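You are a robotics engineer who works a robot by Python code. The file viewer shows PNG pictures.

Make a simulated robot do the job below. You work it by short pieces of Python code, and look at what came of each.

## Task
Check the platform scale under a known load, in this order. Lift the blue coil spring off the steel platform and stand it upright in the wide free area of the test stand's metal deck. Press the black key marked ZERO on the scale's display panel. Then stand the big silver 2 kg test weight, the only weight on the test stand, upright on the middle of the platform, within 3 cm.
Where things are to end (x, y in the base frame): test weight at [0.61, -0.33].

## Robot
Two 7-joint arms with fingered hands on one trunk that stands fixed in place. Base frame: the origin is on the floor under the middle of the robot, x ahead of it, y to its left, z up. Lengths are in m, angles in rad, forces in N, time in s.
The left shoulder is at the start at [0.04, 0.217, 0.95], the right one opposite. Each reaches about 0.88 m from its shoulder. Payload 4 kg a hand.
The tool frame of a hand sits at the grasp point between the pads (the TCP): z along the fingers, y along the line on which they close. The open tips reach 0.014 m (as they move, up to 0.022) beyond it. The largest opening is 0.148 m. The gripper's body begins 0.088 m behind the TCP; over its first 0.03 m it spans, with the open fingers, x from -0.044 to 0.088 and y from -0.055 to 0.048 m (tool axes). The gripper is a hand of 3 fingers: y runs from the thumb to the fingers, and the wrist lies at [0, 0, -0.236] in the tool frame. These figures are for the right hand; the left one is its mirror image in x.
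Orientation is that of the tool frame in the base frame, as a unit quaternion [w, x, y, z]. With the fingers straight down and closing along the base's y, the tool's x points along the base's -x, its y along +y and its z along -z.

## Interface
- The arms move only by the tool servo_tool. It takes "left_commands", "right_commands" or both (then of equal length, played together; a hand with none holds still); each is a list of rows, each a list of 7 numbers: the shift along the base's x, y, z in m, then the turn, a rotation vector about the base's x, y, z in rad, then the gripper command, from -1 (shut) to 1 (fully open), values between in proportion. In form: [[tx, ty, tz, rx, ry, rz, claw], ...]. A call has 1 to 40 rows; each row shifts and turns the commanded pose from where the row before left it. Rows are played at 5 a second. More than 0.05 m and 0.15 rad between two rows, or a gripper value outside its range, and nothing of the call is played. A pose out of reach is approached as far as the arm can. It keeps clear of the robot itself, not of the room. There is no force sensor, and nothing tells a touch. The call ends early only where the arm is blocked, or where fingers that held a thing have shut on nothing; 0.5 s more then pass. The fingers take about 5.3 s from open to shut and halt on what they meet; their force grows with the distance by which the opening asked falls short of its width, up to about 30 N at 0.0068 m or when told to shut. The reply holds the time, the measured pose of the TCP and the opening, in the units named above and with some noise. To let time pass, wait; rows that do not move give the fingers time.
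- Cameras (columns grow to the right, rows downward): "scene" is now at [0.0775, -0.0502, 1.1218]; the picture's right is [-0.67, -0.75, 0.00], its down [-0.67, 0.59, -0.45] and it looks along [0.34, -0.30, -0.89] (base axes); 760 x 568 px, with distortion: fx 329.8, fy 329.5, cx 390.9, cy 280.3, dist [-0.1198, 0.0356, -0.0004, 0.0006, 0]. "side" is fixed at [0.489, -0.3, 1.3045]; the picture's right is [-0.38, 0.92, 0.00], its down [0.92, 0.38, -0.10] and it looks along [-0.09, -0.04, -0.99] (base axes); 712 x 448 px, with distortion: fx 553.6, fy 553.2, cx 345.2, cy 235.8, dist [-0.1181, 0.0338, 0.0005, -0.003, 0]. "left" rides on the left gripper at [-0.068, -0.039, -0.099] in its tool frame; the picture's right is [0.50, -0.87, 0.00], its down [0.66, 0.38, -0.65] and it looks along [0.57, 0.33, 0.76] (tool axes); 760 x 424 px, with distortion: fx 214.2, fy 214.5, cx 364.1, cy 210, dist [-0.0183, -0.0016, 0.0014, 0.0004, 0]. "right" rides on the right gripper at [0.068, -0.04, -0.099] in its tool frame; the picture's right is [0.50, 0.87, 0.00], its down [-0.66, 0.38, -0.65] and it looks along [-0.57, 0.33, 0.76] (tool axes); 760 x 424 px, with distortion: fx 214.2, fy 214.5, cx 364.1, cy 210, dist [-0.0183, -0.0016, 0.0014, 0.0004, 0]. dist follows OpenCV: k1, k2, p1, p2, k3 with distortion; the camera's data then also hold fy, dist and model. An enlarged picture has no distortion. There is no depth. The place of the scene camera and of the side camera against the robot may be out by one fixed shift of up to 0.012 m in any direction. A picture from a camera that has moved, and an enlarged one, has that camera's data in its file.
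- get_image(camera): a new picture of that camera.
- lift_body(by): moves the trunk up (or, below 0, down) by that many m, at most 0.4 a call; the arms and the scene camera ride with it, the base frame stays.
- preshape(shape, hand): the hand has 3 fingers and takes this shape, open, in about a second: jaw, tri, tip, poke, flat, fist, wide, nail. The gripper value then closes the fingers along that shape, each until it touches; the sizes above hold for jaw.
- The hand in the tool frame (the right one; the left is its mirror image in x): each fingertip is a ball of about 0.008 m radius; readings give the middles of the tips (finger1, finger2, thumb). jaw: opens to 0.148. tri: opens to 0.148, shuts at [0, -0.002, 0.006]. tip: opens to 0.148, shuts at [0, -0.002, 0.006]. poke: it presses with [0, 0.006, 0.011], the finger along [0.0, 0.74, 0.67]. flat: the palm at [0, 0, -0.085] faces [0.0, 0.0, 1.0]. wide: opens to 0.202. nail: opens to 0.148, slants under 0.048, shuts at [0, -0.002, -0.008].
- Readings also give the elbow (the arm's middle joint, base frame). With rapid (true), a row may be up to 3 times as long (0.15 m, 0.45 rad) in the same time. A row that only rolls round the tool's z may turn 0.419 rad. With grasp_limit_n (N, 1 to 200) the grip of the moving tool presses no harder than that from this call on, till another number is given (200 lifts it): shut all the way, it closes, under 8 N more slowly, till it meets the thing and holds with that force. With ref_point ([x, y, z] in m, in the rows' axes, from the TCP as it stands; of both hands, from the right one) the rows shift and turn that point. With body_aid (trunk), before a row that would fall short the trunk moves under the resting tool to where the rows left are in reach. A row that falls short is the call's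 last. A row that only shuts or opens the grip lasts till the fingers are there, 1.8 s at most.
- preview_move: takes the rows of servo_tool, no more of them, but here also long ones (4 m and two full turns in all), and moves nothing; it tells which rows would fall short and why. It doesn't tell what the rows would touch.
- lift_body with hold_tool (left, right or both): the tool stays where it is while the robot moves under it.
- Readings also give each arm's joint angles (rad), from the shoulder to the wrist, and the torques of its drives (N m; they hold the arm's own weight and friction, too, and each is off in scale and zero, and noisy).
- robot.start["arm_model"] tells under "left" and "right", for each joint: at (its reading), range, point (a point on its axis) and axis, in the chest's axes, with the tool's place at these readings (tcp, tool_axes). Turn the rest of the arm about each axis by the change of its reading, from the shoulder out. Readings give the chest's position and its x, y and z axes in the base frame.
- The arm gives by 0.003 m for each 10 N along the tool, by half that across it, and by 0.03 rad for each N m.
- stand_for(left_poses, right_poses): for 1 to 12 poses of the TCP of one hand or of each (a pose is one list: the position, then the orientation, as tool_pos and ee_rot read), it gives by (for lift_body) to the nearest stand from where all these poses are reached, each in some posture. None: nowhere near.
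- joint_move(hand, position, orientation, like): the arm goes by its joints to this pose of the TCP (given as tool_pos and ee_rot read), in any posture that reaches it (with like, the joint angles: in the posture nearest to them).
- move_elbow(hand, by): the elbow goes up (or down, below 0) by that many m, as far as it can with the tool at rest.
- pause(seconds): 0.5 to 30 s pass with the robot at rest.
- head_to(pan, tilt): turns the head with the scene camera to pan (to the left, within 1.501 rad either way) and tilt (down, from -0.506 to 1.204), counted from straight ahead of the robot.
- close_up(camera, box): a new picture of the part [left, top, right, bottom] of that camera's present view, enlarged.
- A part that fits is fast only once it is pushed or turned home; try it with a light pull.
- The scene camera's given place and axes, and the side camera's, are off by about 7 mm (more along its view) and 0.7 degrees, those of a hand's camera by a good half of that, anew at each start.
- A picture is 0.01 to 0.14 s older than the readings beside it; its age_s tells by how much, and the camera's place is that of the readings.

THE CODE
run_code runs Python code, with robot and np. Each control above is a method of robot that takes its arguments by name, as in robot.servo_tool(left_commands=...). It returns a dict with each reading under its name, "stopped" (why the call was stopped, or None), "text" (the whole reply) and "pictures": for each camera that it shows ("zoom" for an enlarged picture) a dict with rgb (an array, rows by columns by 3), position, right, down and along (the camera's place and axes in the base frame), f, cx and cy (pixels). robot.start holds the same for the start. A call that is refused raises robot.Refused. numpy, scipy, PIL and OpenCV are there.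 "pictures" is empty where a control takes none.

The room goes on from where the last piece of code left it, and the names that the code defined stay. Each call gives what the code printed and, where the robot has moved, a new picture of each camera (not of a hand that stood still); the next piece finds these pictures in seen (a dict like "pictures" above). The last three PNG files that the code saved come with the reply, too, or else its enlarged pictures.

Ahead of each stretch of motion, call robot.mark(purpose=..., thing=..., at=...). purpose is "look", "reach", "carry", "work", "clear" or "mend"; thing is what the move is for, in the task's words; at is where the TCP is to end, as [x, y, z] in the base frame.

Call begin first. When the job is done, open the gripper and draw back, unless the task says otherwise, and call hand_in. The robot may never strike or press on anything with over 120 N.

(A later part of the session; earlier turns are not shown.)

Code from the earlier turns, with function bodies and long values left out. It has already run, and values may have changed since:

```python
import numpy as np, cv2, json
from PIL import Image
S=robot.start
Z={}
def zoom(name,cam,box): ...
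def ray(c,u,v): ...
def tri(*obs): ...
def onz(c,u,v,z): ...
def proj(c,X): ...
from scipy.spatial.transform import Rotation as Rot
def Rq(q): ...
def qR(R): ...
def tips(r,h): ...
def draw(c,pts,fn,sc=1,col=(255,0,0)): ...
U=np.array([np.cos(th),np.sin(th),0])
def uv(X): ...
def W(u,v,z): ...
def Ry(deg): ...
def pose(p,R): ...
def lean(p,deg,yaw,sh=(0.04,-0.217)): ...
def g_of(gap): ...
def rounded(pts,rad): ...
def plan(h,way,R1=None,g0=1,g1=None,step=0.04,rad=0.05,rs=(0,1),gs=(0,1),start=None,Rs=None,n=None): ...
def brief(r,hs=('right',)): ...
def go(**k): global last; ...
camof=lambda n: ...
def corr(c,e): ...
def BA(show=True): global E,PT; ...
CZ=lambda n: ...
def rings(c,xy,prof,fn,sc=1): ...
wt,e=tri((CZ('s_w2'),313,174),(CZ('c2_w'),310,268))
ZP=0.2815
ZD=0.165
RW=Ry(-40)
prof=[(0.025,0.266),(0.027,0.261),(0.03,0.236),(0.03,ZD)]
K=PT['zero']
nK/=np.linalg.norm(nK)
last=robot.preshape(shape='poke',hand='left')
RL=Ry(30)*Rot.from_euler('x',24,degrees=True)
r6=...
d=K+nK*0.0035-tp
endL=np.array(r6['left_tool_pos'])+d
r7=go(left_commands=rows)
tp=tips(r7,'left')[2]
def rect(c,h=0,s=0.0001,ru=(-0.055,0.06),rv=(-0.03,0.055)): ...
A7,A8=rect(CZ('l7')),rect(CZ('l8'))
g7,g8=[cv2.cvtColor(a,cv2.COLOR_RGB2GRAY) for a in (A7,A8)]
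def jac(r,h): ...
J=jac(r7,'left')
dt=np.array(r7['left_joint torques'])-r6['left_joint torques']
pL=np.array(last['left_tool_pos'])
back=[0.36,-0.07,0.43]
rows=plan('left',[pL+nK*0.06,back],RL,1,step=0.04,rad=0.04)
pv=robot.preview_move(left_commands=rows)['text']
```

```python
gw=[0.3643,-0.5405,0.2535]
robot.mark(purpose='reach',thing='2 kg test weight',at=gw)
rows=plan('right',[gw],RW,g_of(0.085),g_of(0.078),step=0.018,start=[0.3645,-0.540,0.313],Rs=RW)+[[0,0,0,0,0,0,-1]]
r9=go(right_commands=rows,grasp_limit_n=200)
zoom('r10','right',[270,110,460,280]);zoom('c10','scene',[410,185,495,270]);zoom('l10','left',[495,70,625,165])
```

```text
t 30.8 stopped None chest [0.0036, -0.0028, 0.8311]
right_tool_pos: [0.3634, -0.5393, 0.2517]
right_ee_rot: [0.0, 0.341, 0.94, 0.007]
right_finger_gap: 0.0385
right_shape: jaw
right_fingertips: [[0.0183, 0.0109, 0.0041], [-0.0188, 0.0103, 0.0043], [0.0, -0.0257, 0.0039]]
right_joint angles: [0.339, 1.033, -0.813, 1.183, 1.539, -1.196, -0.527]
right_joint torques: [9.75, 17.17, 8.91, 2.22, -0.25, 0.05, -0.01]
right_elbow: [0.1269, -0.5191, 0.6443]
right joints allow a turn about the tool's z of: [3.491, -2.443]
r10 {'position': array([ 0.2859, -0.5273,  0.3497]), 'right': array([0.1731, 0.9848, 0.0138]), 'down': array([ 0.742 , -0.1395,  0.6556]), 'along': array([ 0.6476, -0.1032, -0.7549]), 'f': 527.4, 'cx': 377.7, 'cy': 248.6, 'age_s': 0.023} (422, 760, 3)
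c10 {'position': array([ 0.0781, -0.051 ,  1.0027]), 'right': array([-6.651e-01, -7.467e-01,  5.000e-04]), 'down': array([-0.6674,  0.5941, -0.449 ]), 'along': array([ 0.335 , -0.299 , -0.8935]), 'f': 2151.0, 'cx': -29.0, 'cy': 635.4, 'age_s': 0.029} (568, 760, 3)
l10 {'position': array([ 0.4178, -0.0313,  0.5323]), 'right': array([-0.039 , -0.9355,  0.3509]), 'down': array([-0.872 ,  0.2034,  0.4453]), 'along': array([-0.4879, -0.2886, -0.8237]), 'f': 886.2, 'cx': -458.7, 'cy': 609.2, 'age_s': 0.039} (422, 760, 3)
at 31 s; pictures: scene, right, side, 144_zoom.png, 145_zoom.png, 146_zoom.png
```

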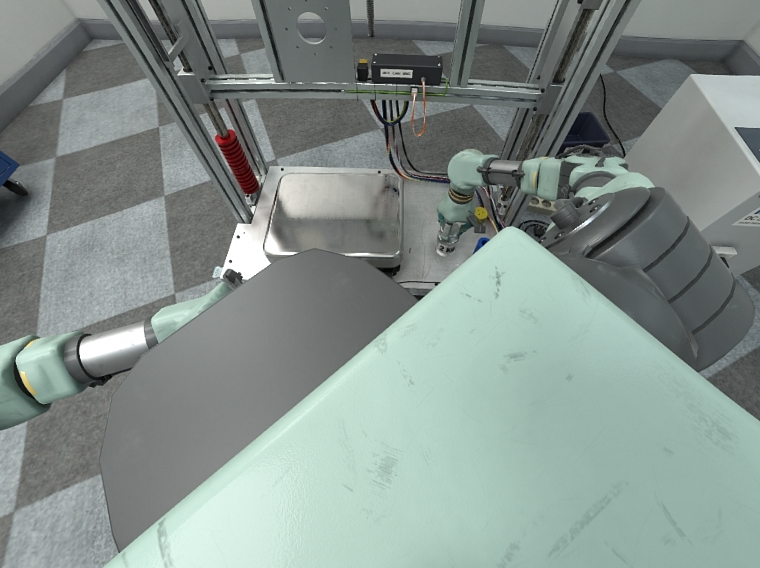

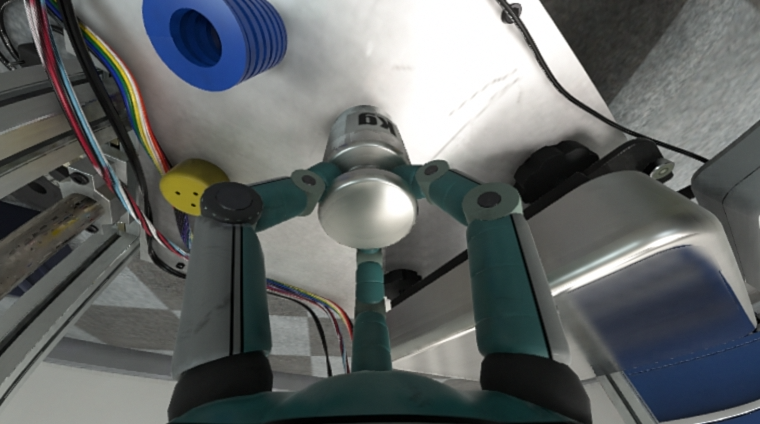

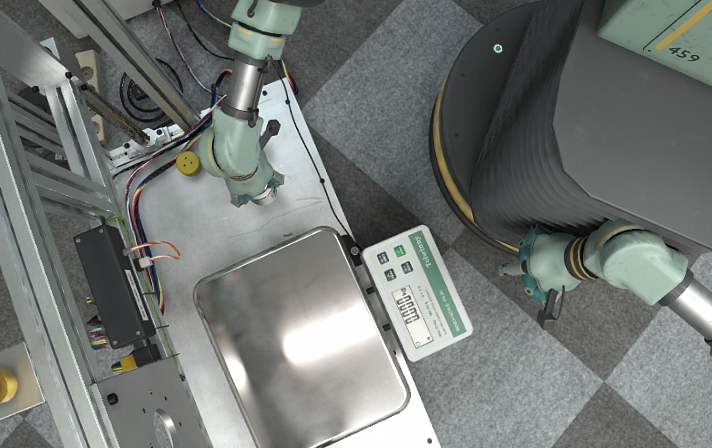

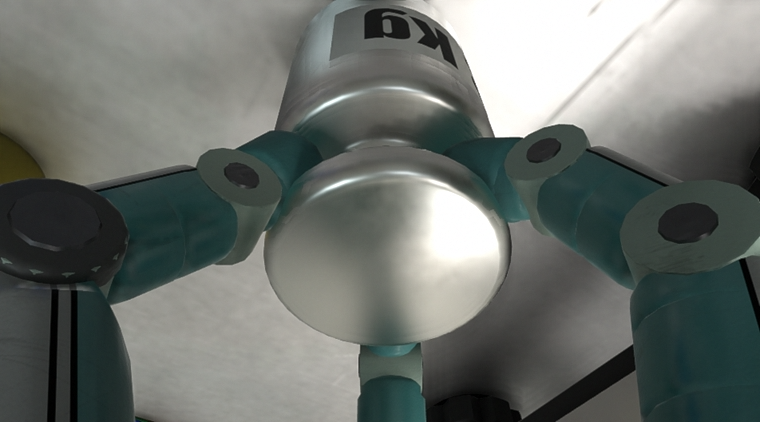

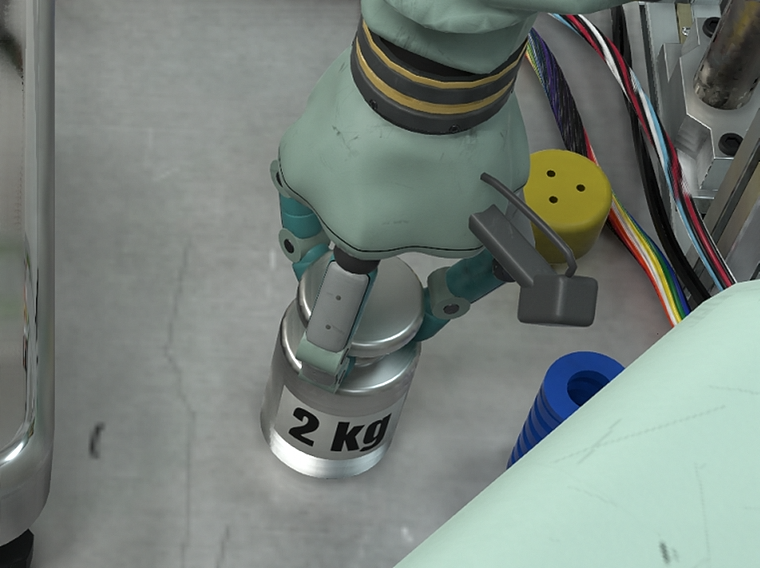

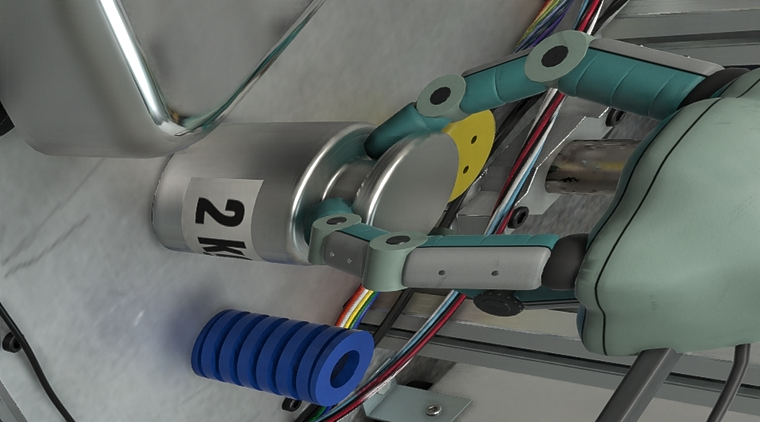

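```python
goal=np.array([0.61,-0.33,0.2535+ZP-ZD])
rows=plan('right',[[gw[0],gw[1],0.415],[0.61,-0.33,0.415],goal+[0,0,0.016]],RW,-1,step=0.03,rad=0.06,start=gw,Rs=RW)
pv=robot.preview_move(right_commands=rows+[[0,0,-0.02,0,0,0,-1]])['text'];print(len(rows),pv)
if 'every row is in reach' in pv:
    robot.mark(purpose='carry',thing='2 kg test weight',at=[float(x) for x in goal])
    r10=go(right_commands=rows)
    zoom('r11','right',[270,90,460,280]);zoom('c11','scene',[290,145,390,245]);zoom('s11','side',[120,215,480,448])
    rings(CZ('r11'),goal,[(0.03,ZP+0.01),(0.025,ZP+0.111)],'a.png');rings(CZ('c11'),goal,[(0.03,ZP+0.01),(0.025,ZP+0.111)],'b.png');Image.fromarray(Z['s11']['rgb']).save('c.png')
```

```text
22 every row is in reach
right fingertips at the last pose, as now bent (base frame): [[0.603, -0.311, 0.362], [0.631, -0.334, 0.362], [0.593, -0.35, 0.362]]
t 36.4 stopped None chest [0.0055, -0.0019, 0.8299]
right_tool_pos: [0.6097, -0.3304, 0.3853]
right_ee_rot: [0.001, 0.342, 0.94, 0.003]
right_finger_gap: 0.0383
right_shape: jaw
right_fingertips: [[0.0167, 0.01, 0.0042], [-0.0188, 0.0103, 0.0043], [0.0, -0.0257, 0.0039]]
right_joint angles: [1.007, 0.492, -0.939, 0.855, 1.538, -1.775, -0.093]
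right_joint torques: [23.23, 5.08, 9.78, 8.38, -0.06, 0.12, 0.03]
right_elbow: [0.3317, -0.3688, 0.6658]
right joints allow a turn about the tool's z of: [3.142, -2.793]
r11 {'position': array([ 0.532 , -0.3171,  0.4842]), 'right': array([0.1765, 0.9843, 0.0032]), 'down': array([ 0.7424, -0.1352,  0.6562]), 'along': array([ 0.6464, -0.1134, -0.7546]), 'f': 471.0, 'cx': 378.0, 'cy': 267.0, 'age_s': 0.036} (422, 760, 3)
c11 {'position': array([ 0.0809, -0.0502,  1.0025]), 'right': array([-0.6651, -0.7468,  0.003 ]), 'down': array([-0.6687,  0.5938, -0.4475]), 'along': array([ 0.3324, -0.2996, -0.8943]), 'f': 1796.6, 'cx': 666.1, 'cy': 761.1, 'age_s': 0.041} (568, 760, 3)
s11 {'position': array([ 0.489 , -0.3   ,  1.3045]), 'right': array([-0.3817,  0.9243,  0.    ]), 'down': array([ 0.9197,  0.3798, -0.0998]), 'along': array([-0.0922, -0.0381, -0.995 ]), 'f': 1032.9, 'cx': 443.2, 'cy': 39.4, 'age_s': 0.015} (449, 712, 3)
at 36 s; pictures: scene, right, side, a.png, b.png, c.png
```

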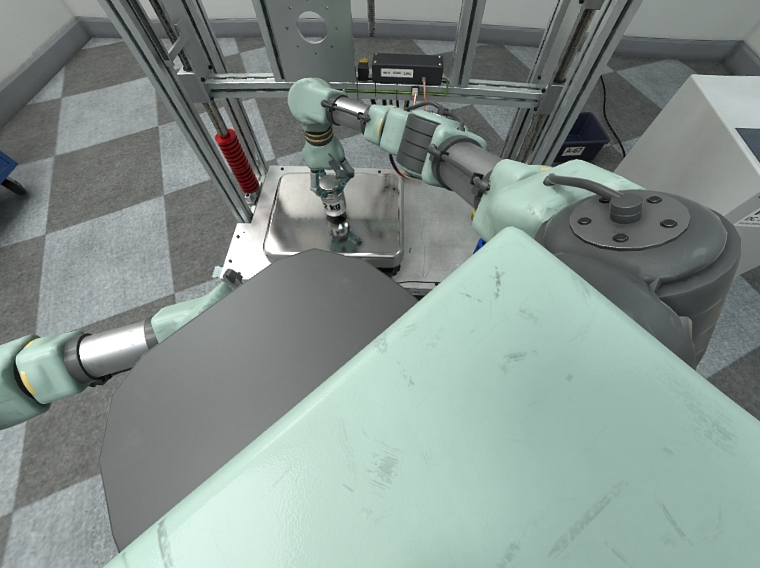

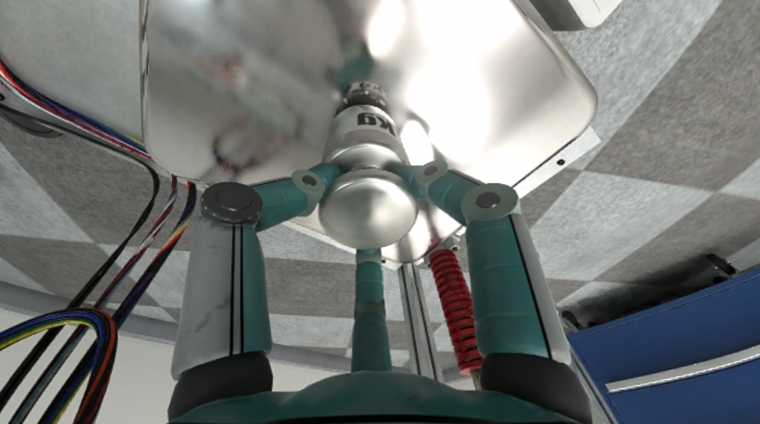

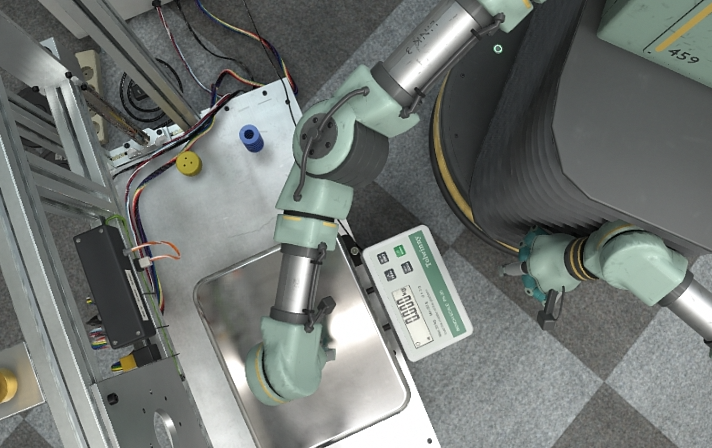

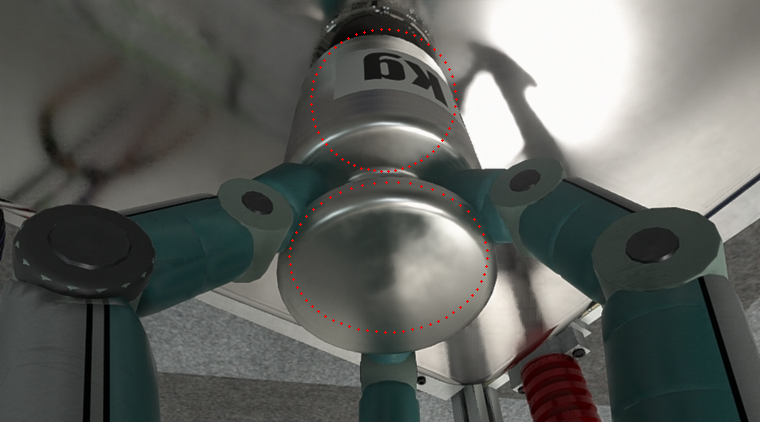

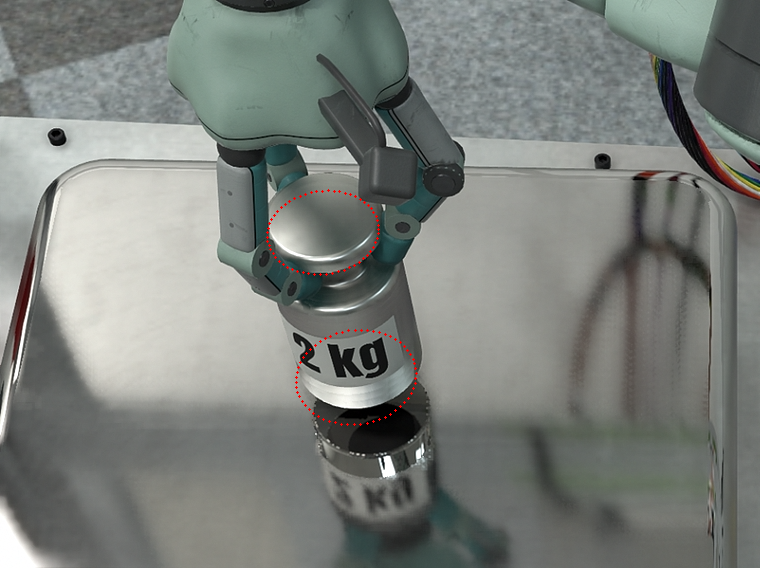

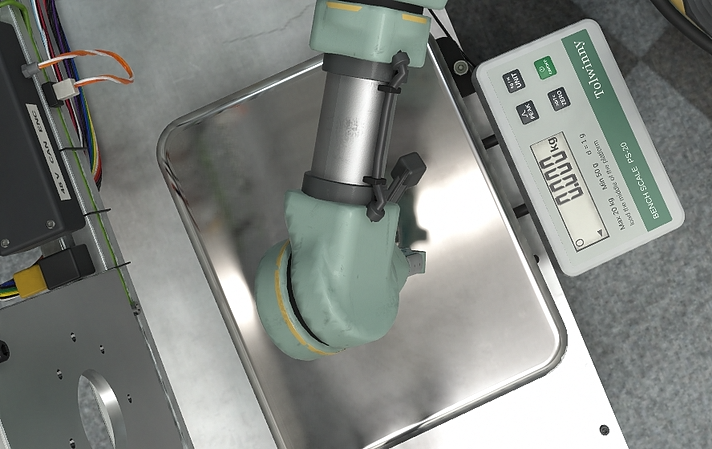

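```python
robot.mark(purpose='carry',thing='2 kg test weight',at=[0.61,-0.33,0.366])
r11=go(right_commands=[[0,0,-d,0,0,0,-1] for d in (0.005,0.006,0.004,0.003,0.002)])
zoom('s12','side',[365,230,465,360]);zoom('c12','scene',[290,145,390,245])
```

```text
t 37.8 stopped None chest [0.0053, -0.0018, 0.83]
right_tool_pos: [0.6098, -0.3308, 0.3673]
right_ee_rot: [0.001, 0.342, 0.94, 0.003]
right_finger_gap: 0.0383
right_shape: jaw
right_fingertips: [[0.0167, 0.01, 0.0042], [-0.0188, 0.0103, 0.0043], [0.0, -0.0257, 0.0039]]
right_joint angles: [0.995, 0.466, -0.939, 0.787, 1.499, -1.714, -0.152]
right_joint torques: [23.24, 4.08, 8.61, 7.35, -0.04, 0.25, -0.07]
right_elbow: [0.3334, -0.3598, 0.661]
right joints allow a turn about the tool's z of: [3.142, -2.793]
s12 {'position': array([ 0.489 , -0.3   ,  1.3045]), 'right': array([-0.3817,  0.9243,  0.    ]), 'down': array([ 0.9197,  0.3798, -0.0998]), 'along': array([-0.0922, -0.0381, -0.995 ]), 'f': 1887.3, 'cx': 115.0, 'cy': 19.9, 'age_s': 0.025} (449, 712, 3)
c12 {'position': array([ 0.0807, -0.0501,  1.0025]), 'right': array([-0.6651, -0.7467,  0.0029]), 'down': array([-0.6686,  0.5938, -0.4478]), 'along': array([ 0.3326, -0.2998, -0.8942]), 'f': 1796.6, 'cx': 666.1, 'cy': 761.1, 'age_s': 0.018} (568, 760, 3)
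at 38 s; pictures: scene, right, side, 155_zoom.png, 156_zoom.png
```

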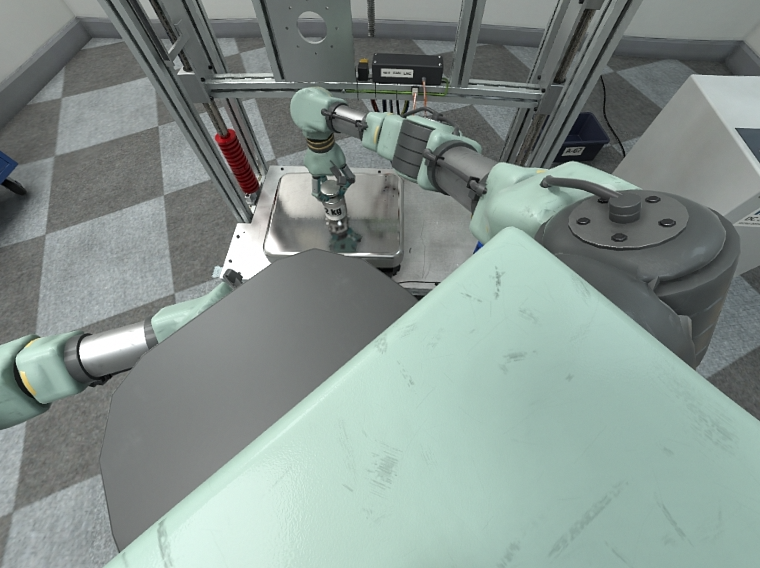

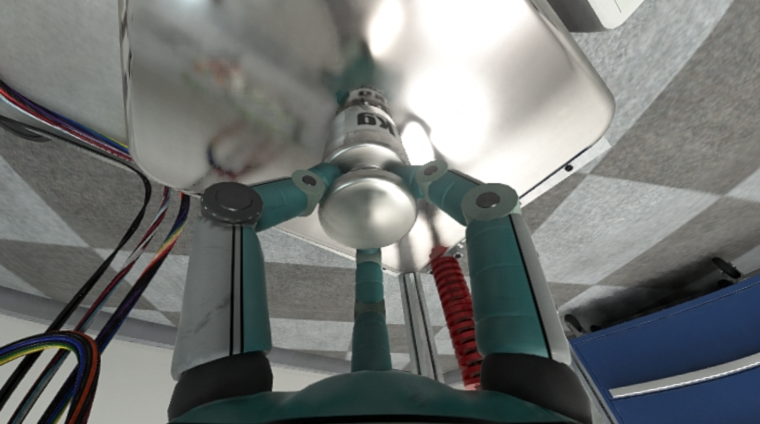

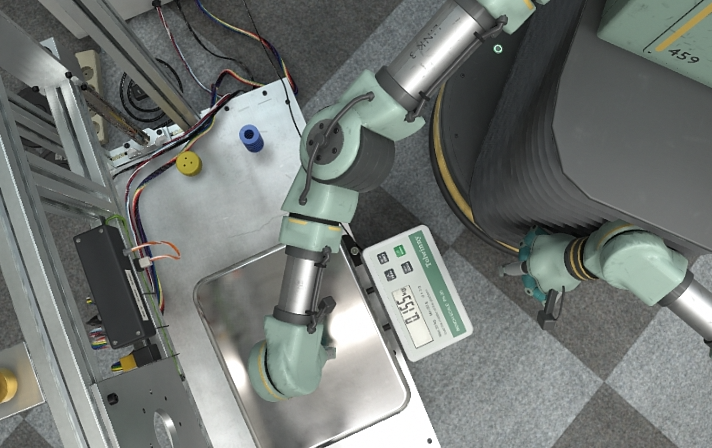

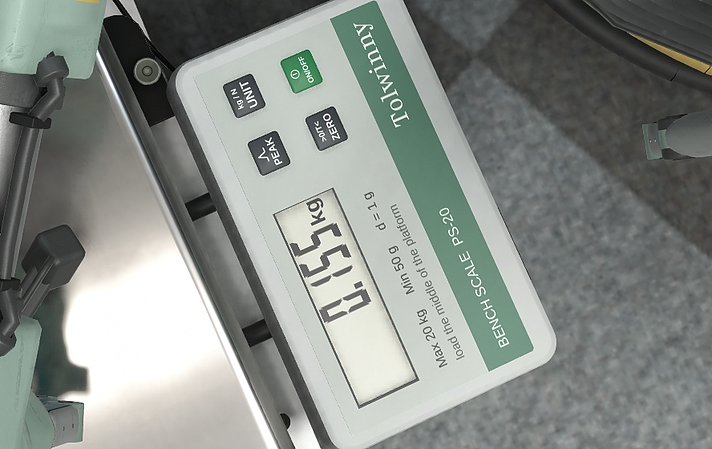

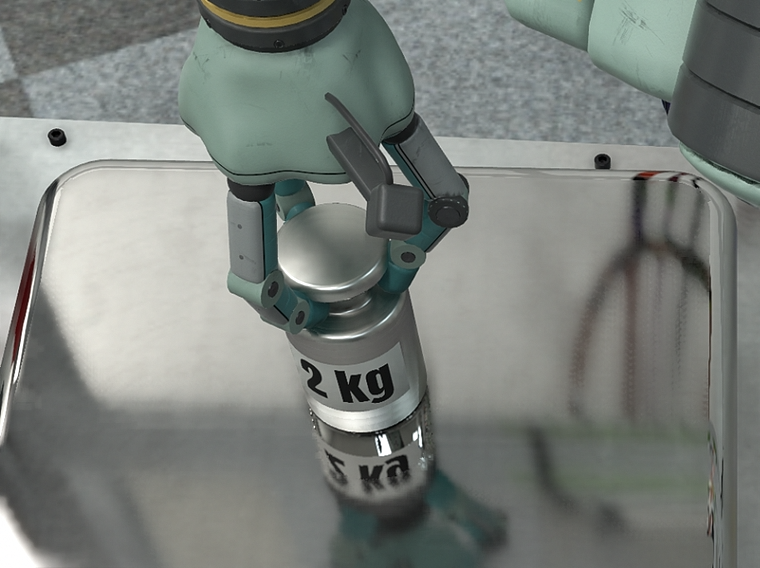

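```python
go(right_commands=[[0,0,-0.002,0,0,0,-1]])
endR=[0.44,-0.37,0.47]
robot.mark(purpose='clear',thing='2 kg test weight',at=endR)
gO=g_of(0.085)
r12=go(right_commands=[[0,0,0,0,0,0,gO]])
rad=np.linalg.norm(np.array(r12['right_fingertips'])[:,:2],axis=1);print(rad)
if rad.min()>0.042:
    p0=np.array(last['right_tool_pos'])
    rows=plan('right',[[p0[0],p0[1],0.45],endR],RW,gO,1,step=0.035,rad=0.04,gs=(0.3,1),Rs=RW)
    pv=robot.preview_move(right_commands=rows)['text'];print(pv)
    if 'every row is in reach' in pv:
        r13=go(right_commands=rows)
        zoom('s13','side',[120,215,480,448]);zoom('c13','scene',[250,150,420,275]);zoom('l13','left',[330,0,480,130])
```

```text
t 38.2 stopped None chest [0.005, -0.0014, 0.8303]
right_tool_pos: [0.61, -0.3308, 0.3672]
right_ee_rot: [0.001, 0.341, 0.94, 0.003]
right_finger_gap: 0.0383
right_shape: jaw
right_fingertips: [[0.0167, 0.01, 0.0042], [-0.0188, 0.0103, 0.0043], [0.0, -0.0257, 0.0039]]
right_joint angles: [0.995, 0.464, -0.937, 0.782, 1.499, -1.71, -0.157]
right_joint torques: [21.84, 3.63, 8.2, 6.68, -0.03, 0.36, -0.07]
right_elbow: [0.3336, -0.3584, 0.6621]
right joints allow a turn about the tool's z of: [3.142, -2.793]
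t 40.3 stopped None chest [0.0039, -0.0015, 0.8305]
right_tool_pos: [0.6097, -0.3311, 0.3632]
right_ee_rot: [0.003, 0.343, 0.939, 0.002]
right_finger_gap: 0.0843
right_shape: jaw
right_fingertips: [[0.0435, 0.0248, 0.0061], [-0.043, 0.0249, 0.0056], [0.0003, -0.0506, 0.0069]]
right_joint angles: [0.993, 0.456, -0.939, 0.761, 1.489, -1.695, -0.171]
right_joint torques: [14.69, 3.92, 4.36, 4.31, -0.05, 0.15, -0.02]
right_elbow: [0.333, -0.3523, 0.661]
right joints allow a turn about the tool's z of: [3.142, -2.793]
[0.05007285 0.04968913 0.05060089]
every row is in reach
right fingertips at the last pose, as now bent (base frame): [[0.423, -0.322, 0.464], [0.489, -0.378, 0.465], [0.407, -0.408, 0.464]]
t 43.5 stopped None chest [0.0036, -0.0023, 0.8296]
right_tool_pos: [0.4408, -0.3683, 0.4715]
right_ee_rot: [0.003, 0.343, 0.939, 0.002]
right_finger_gap: 0.1474
right_shape: jaw
right_fingertips: [[0.0717, 0.041, 0.0059], [-0.0711, 0.0414, 0.0054], [-0.0001, -0.0822, 0.0056]]
right_joint angles: [0.829, 1.047, -0.948, 1.847, 1.866, -1.969, 0.452]
right_joint torques: [9.61, 7.4, 7.59, 2.14, 0.09, -0.02, -0.07]
right_elbow: [0.2046, -0.5216, 0.7065]
right joints allow a turn about the tool's z of: [2.618, -3.84]
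s13 {'position': array([ 0.489 , -0.3   ,  1.3045]), 'right': array([-0.3817,  0.9243,  0.    ]), 'down': array([ 0.9197,  0.3798, -0.0998]), 'along': array([-0.0922, -0.0381, -0.995 ]), 'f': 1032.9, 'cx': 443.2, 'cy': 39.4, 'age_s': 0.03} (449, 712, 3)
c13 {'position': array([ 0.0779, -0.0496,  1.0028]), 'right': array([-0.6651, -0.7467,  0.0014]), 'down': array([-0.6673,  0.5935, -0.45  ]), 'along': array([ 0.3352, -0.3003, -0.893 ]), 'f': 1420.8, 'cx': 632.4, 'cy': 588.1, 'age_s': 0.023} (568, 760, 3)
l13 {'position': array([ 0.4178, -0.0326,  0.5323]), 'right': array([-0.0387, -0.9358,  0.3502]), 'down': array([-0.8725,  0.2025,  0.4447]), 'along': array([-0.4871, -0.2883, -0.8244]), 'f': 663.1, 'cx': 249.5, 'cy': 670.1, 'age_s': 0.034} (422, 760, 3)
at 43 s; pictures: scene, right, side, 162_zoom.png, 163_zoom.png, 164_zoom.png
```

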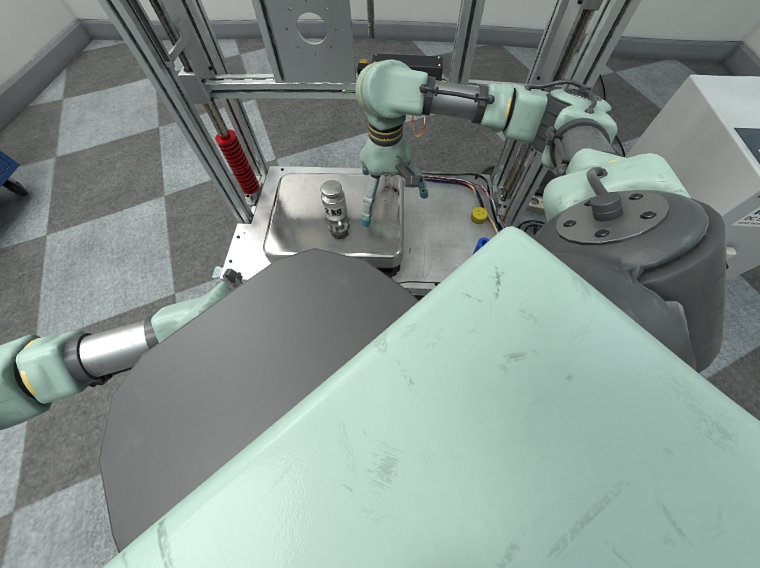

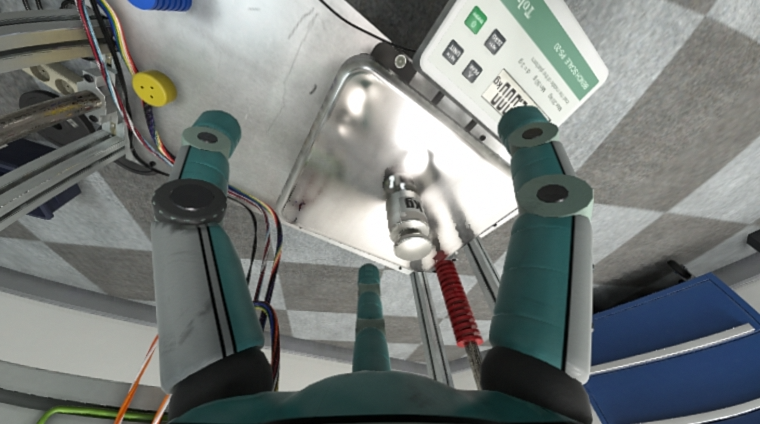

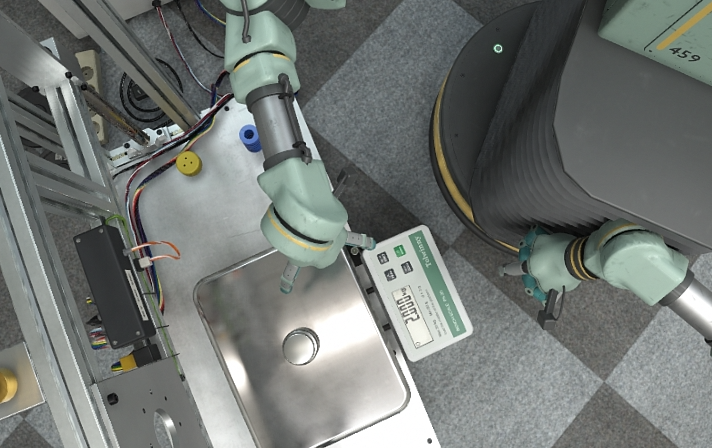

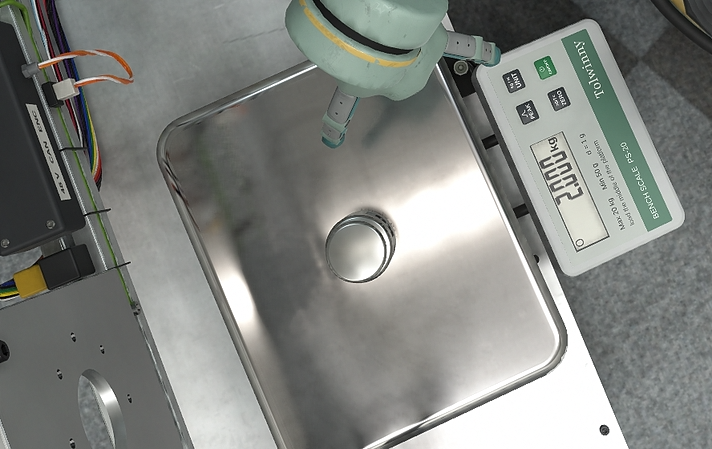

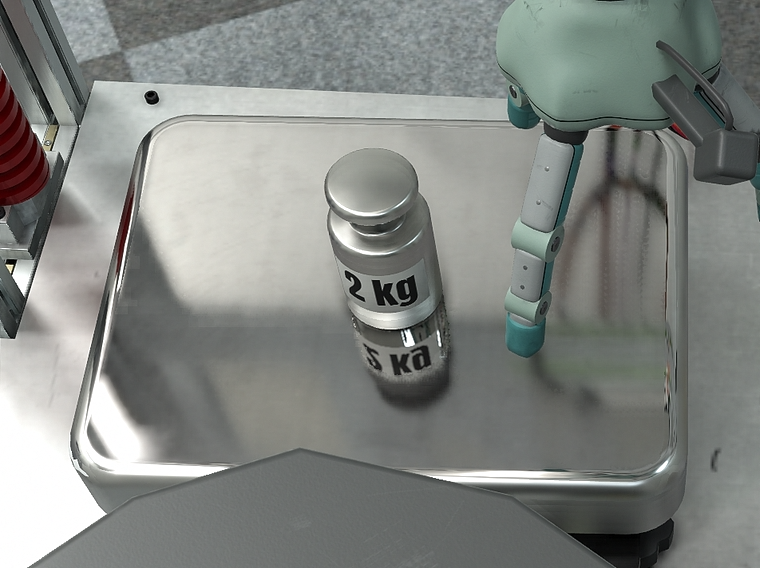

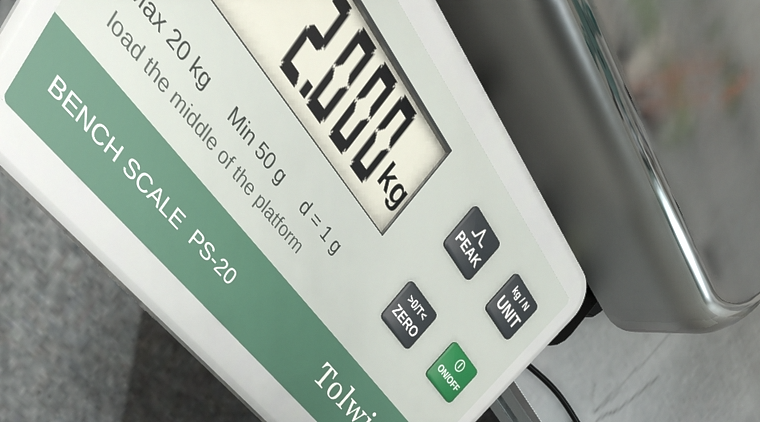

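```python
X,e=tri((CZ('s13'),355,253),(CZ('c13'),371,182));print(X,e,np.hypot(X[0]-0.61,X[1]+0.33))
ed=[uv(onz(CZ('s13'),*p,0.275))[:2] for p in [(240,88),(468,418),(220,305),(498,186)]];print(ed,uv(X))
zoom('l14','left',[495,80,605,180]);zoom('s14','side',[170,90,310,200])
```

```text
[ 0.6112 -0.3352  0.3789] [0.0005, 0.0005] 0.005336665625650511
[array([-0.1921,  0.0579]), array([ 0.193 , -0.0211]), array([-0.0034,  0.1581]), array([ 0.0011, -0.139 ])] [-0.0029  0.0045  0.3789]
l14 {'position': array([ 0.4178, -0.0326,  0.5323]), 'right': array([-0.0387, -0.9358,  0.3502]), 'down': array([-0.8725,  0.2025,  0.4447]), 'along': array([-0.4871, -0.2883, -0.8244]), 'f': 857.8, 'cx': -385.3, 'cy': 542.6, 'age_s': 0.034} (422, 760, 3)
s14 {'position': array([ 0.489 , -0.3   ,  1.3045]), 'right': array([-0.3817,  0.9243,  0.    ]), 'down': array([ 0.9197,  0.3798, -0.0998]), 'along': array([-0.0922, -0.0381, -0.995 ]), 'f': 2203.9, 'cx': 780.5, 'cy': 591.6, 'age_s': 0.03} (449, 712, 3)
at 43 s; pictures: 166_zoom.png, 167_zoom.png
```

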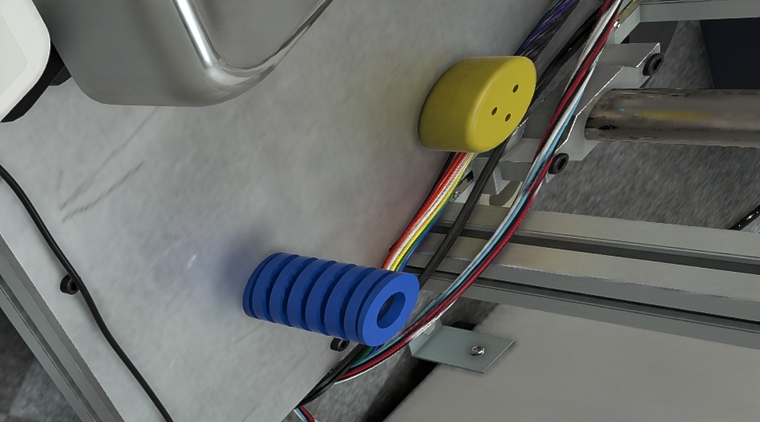

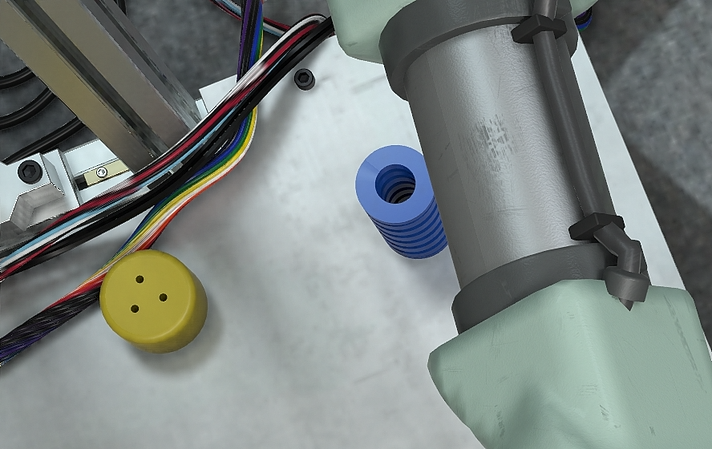

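Request:
hand_in()

```text
Handed in.
```

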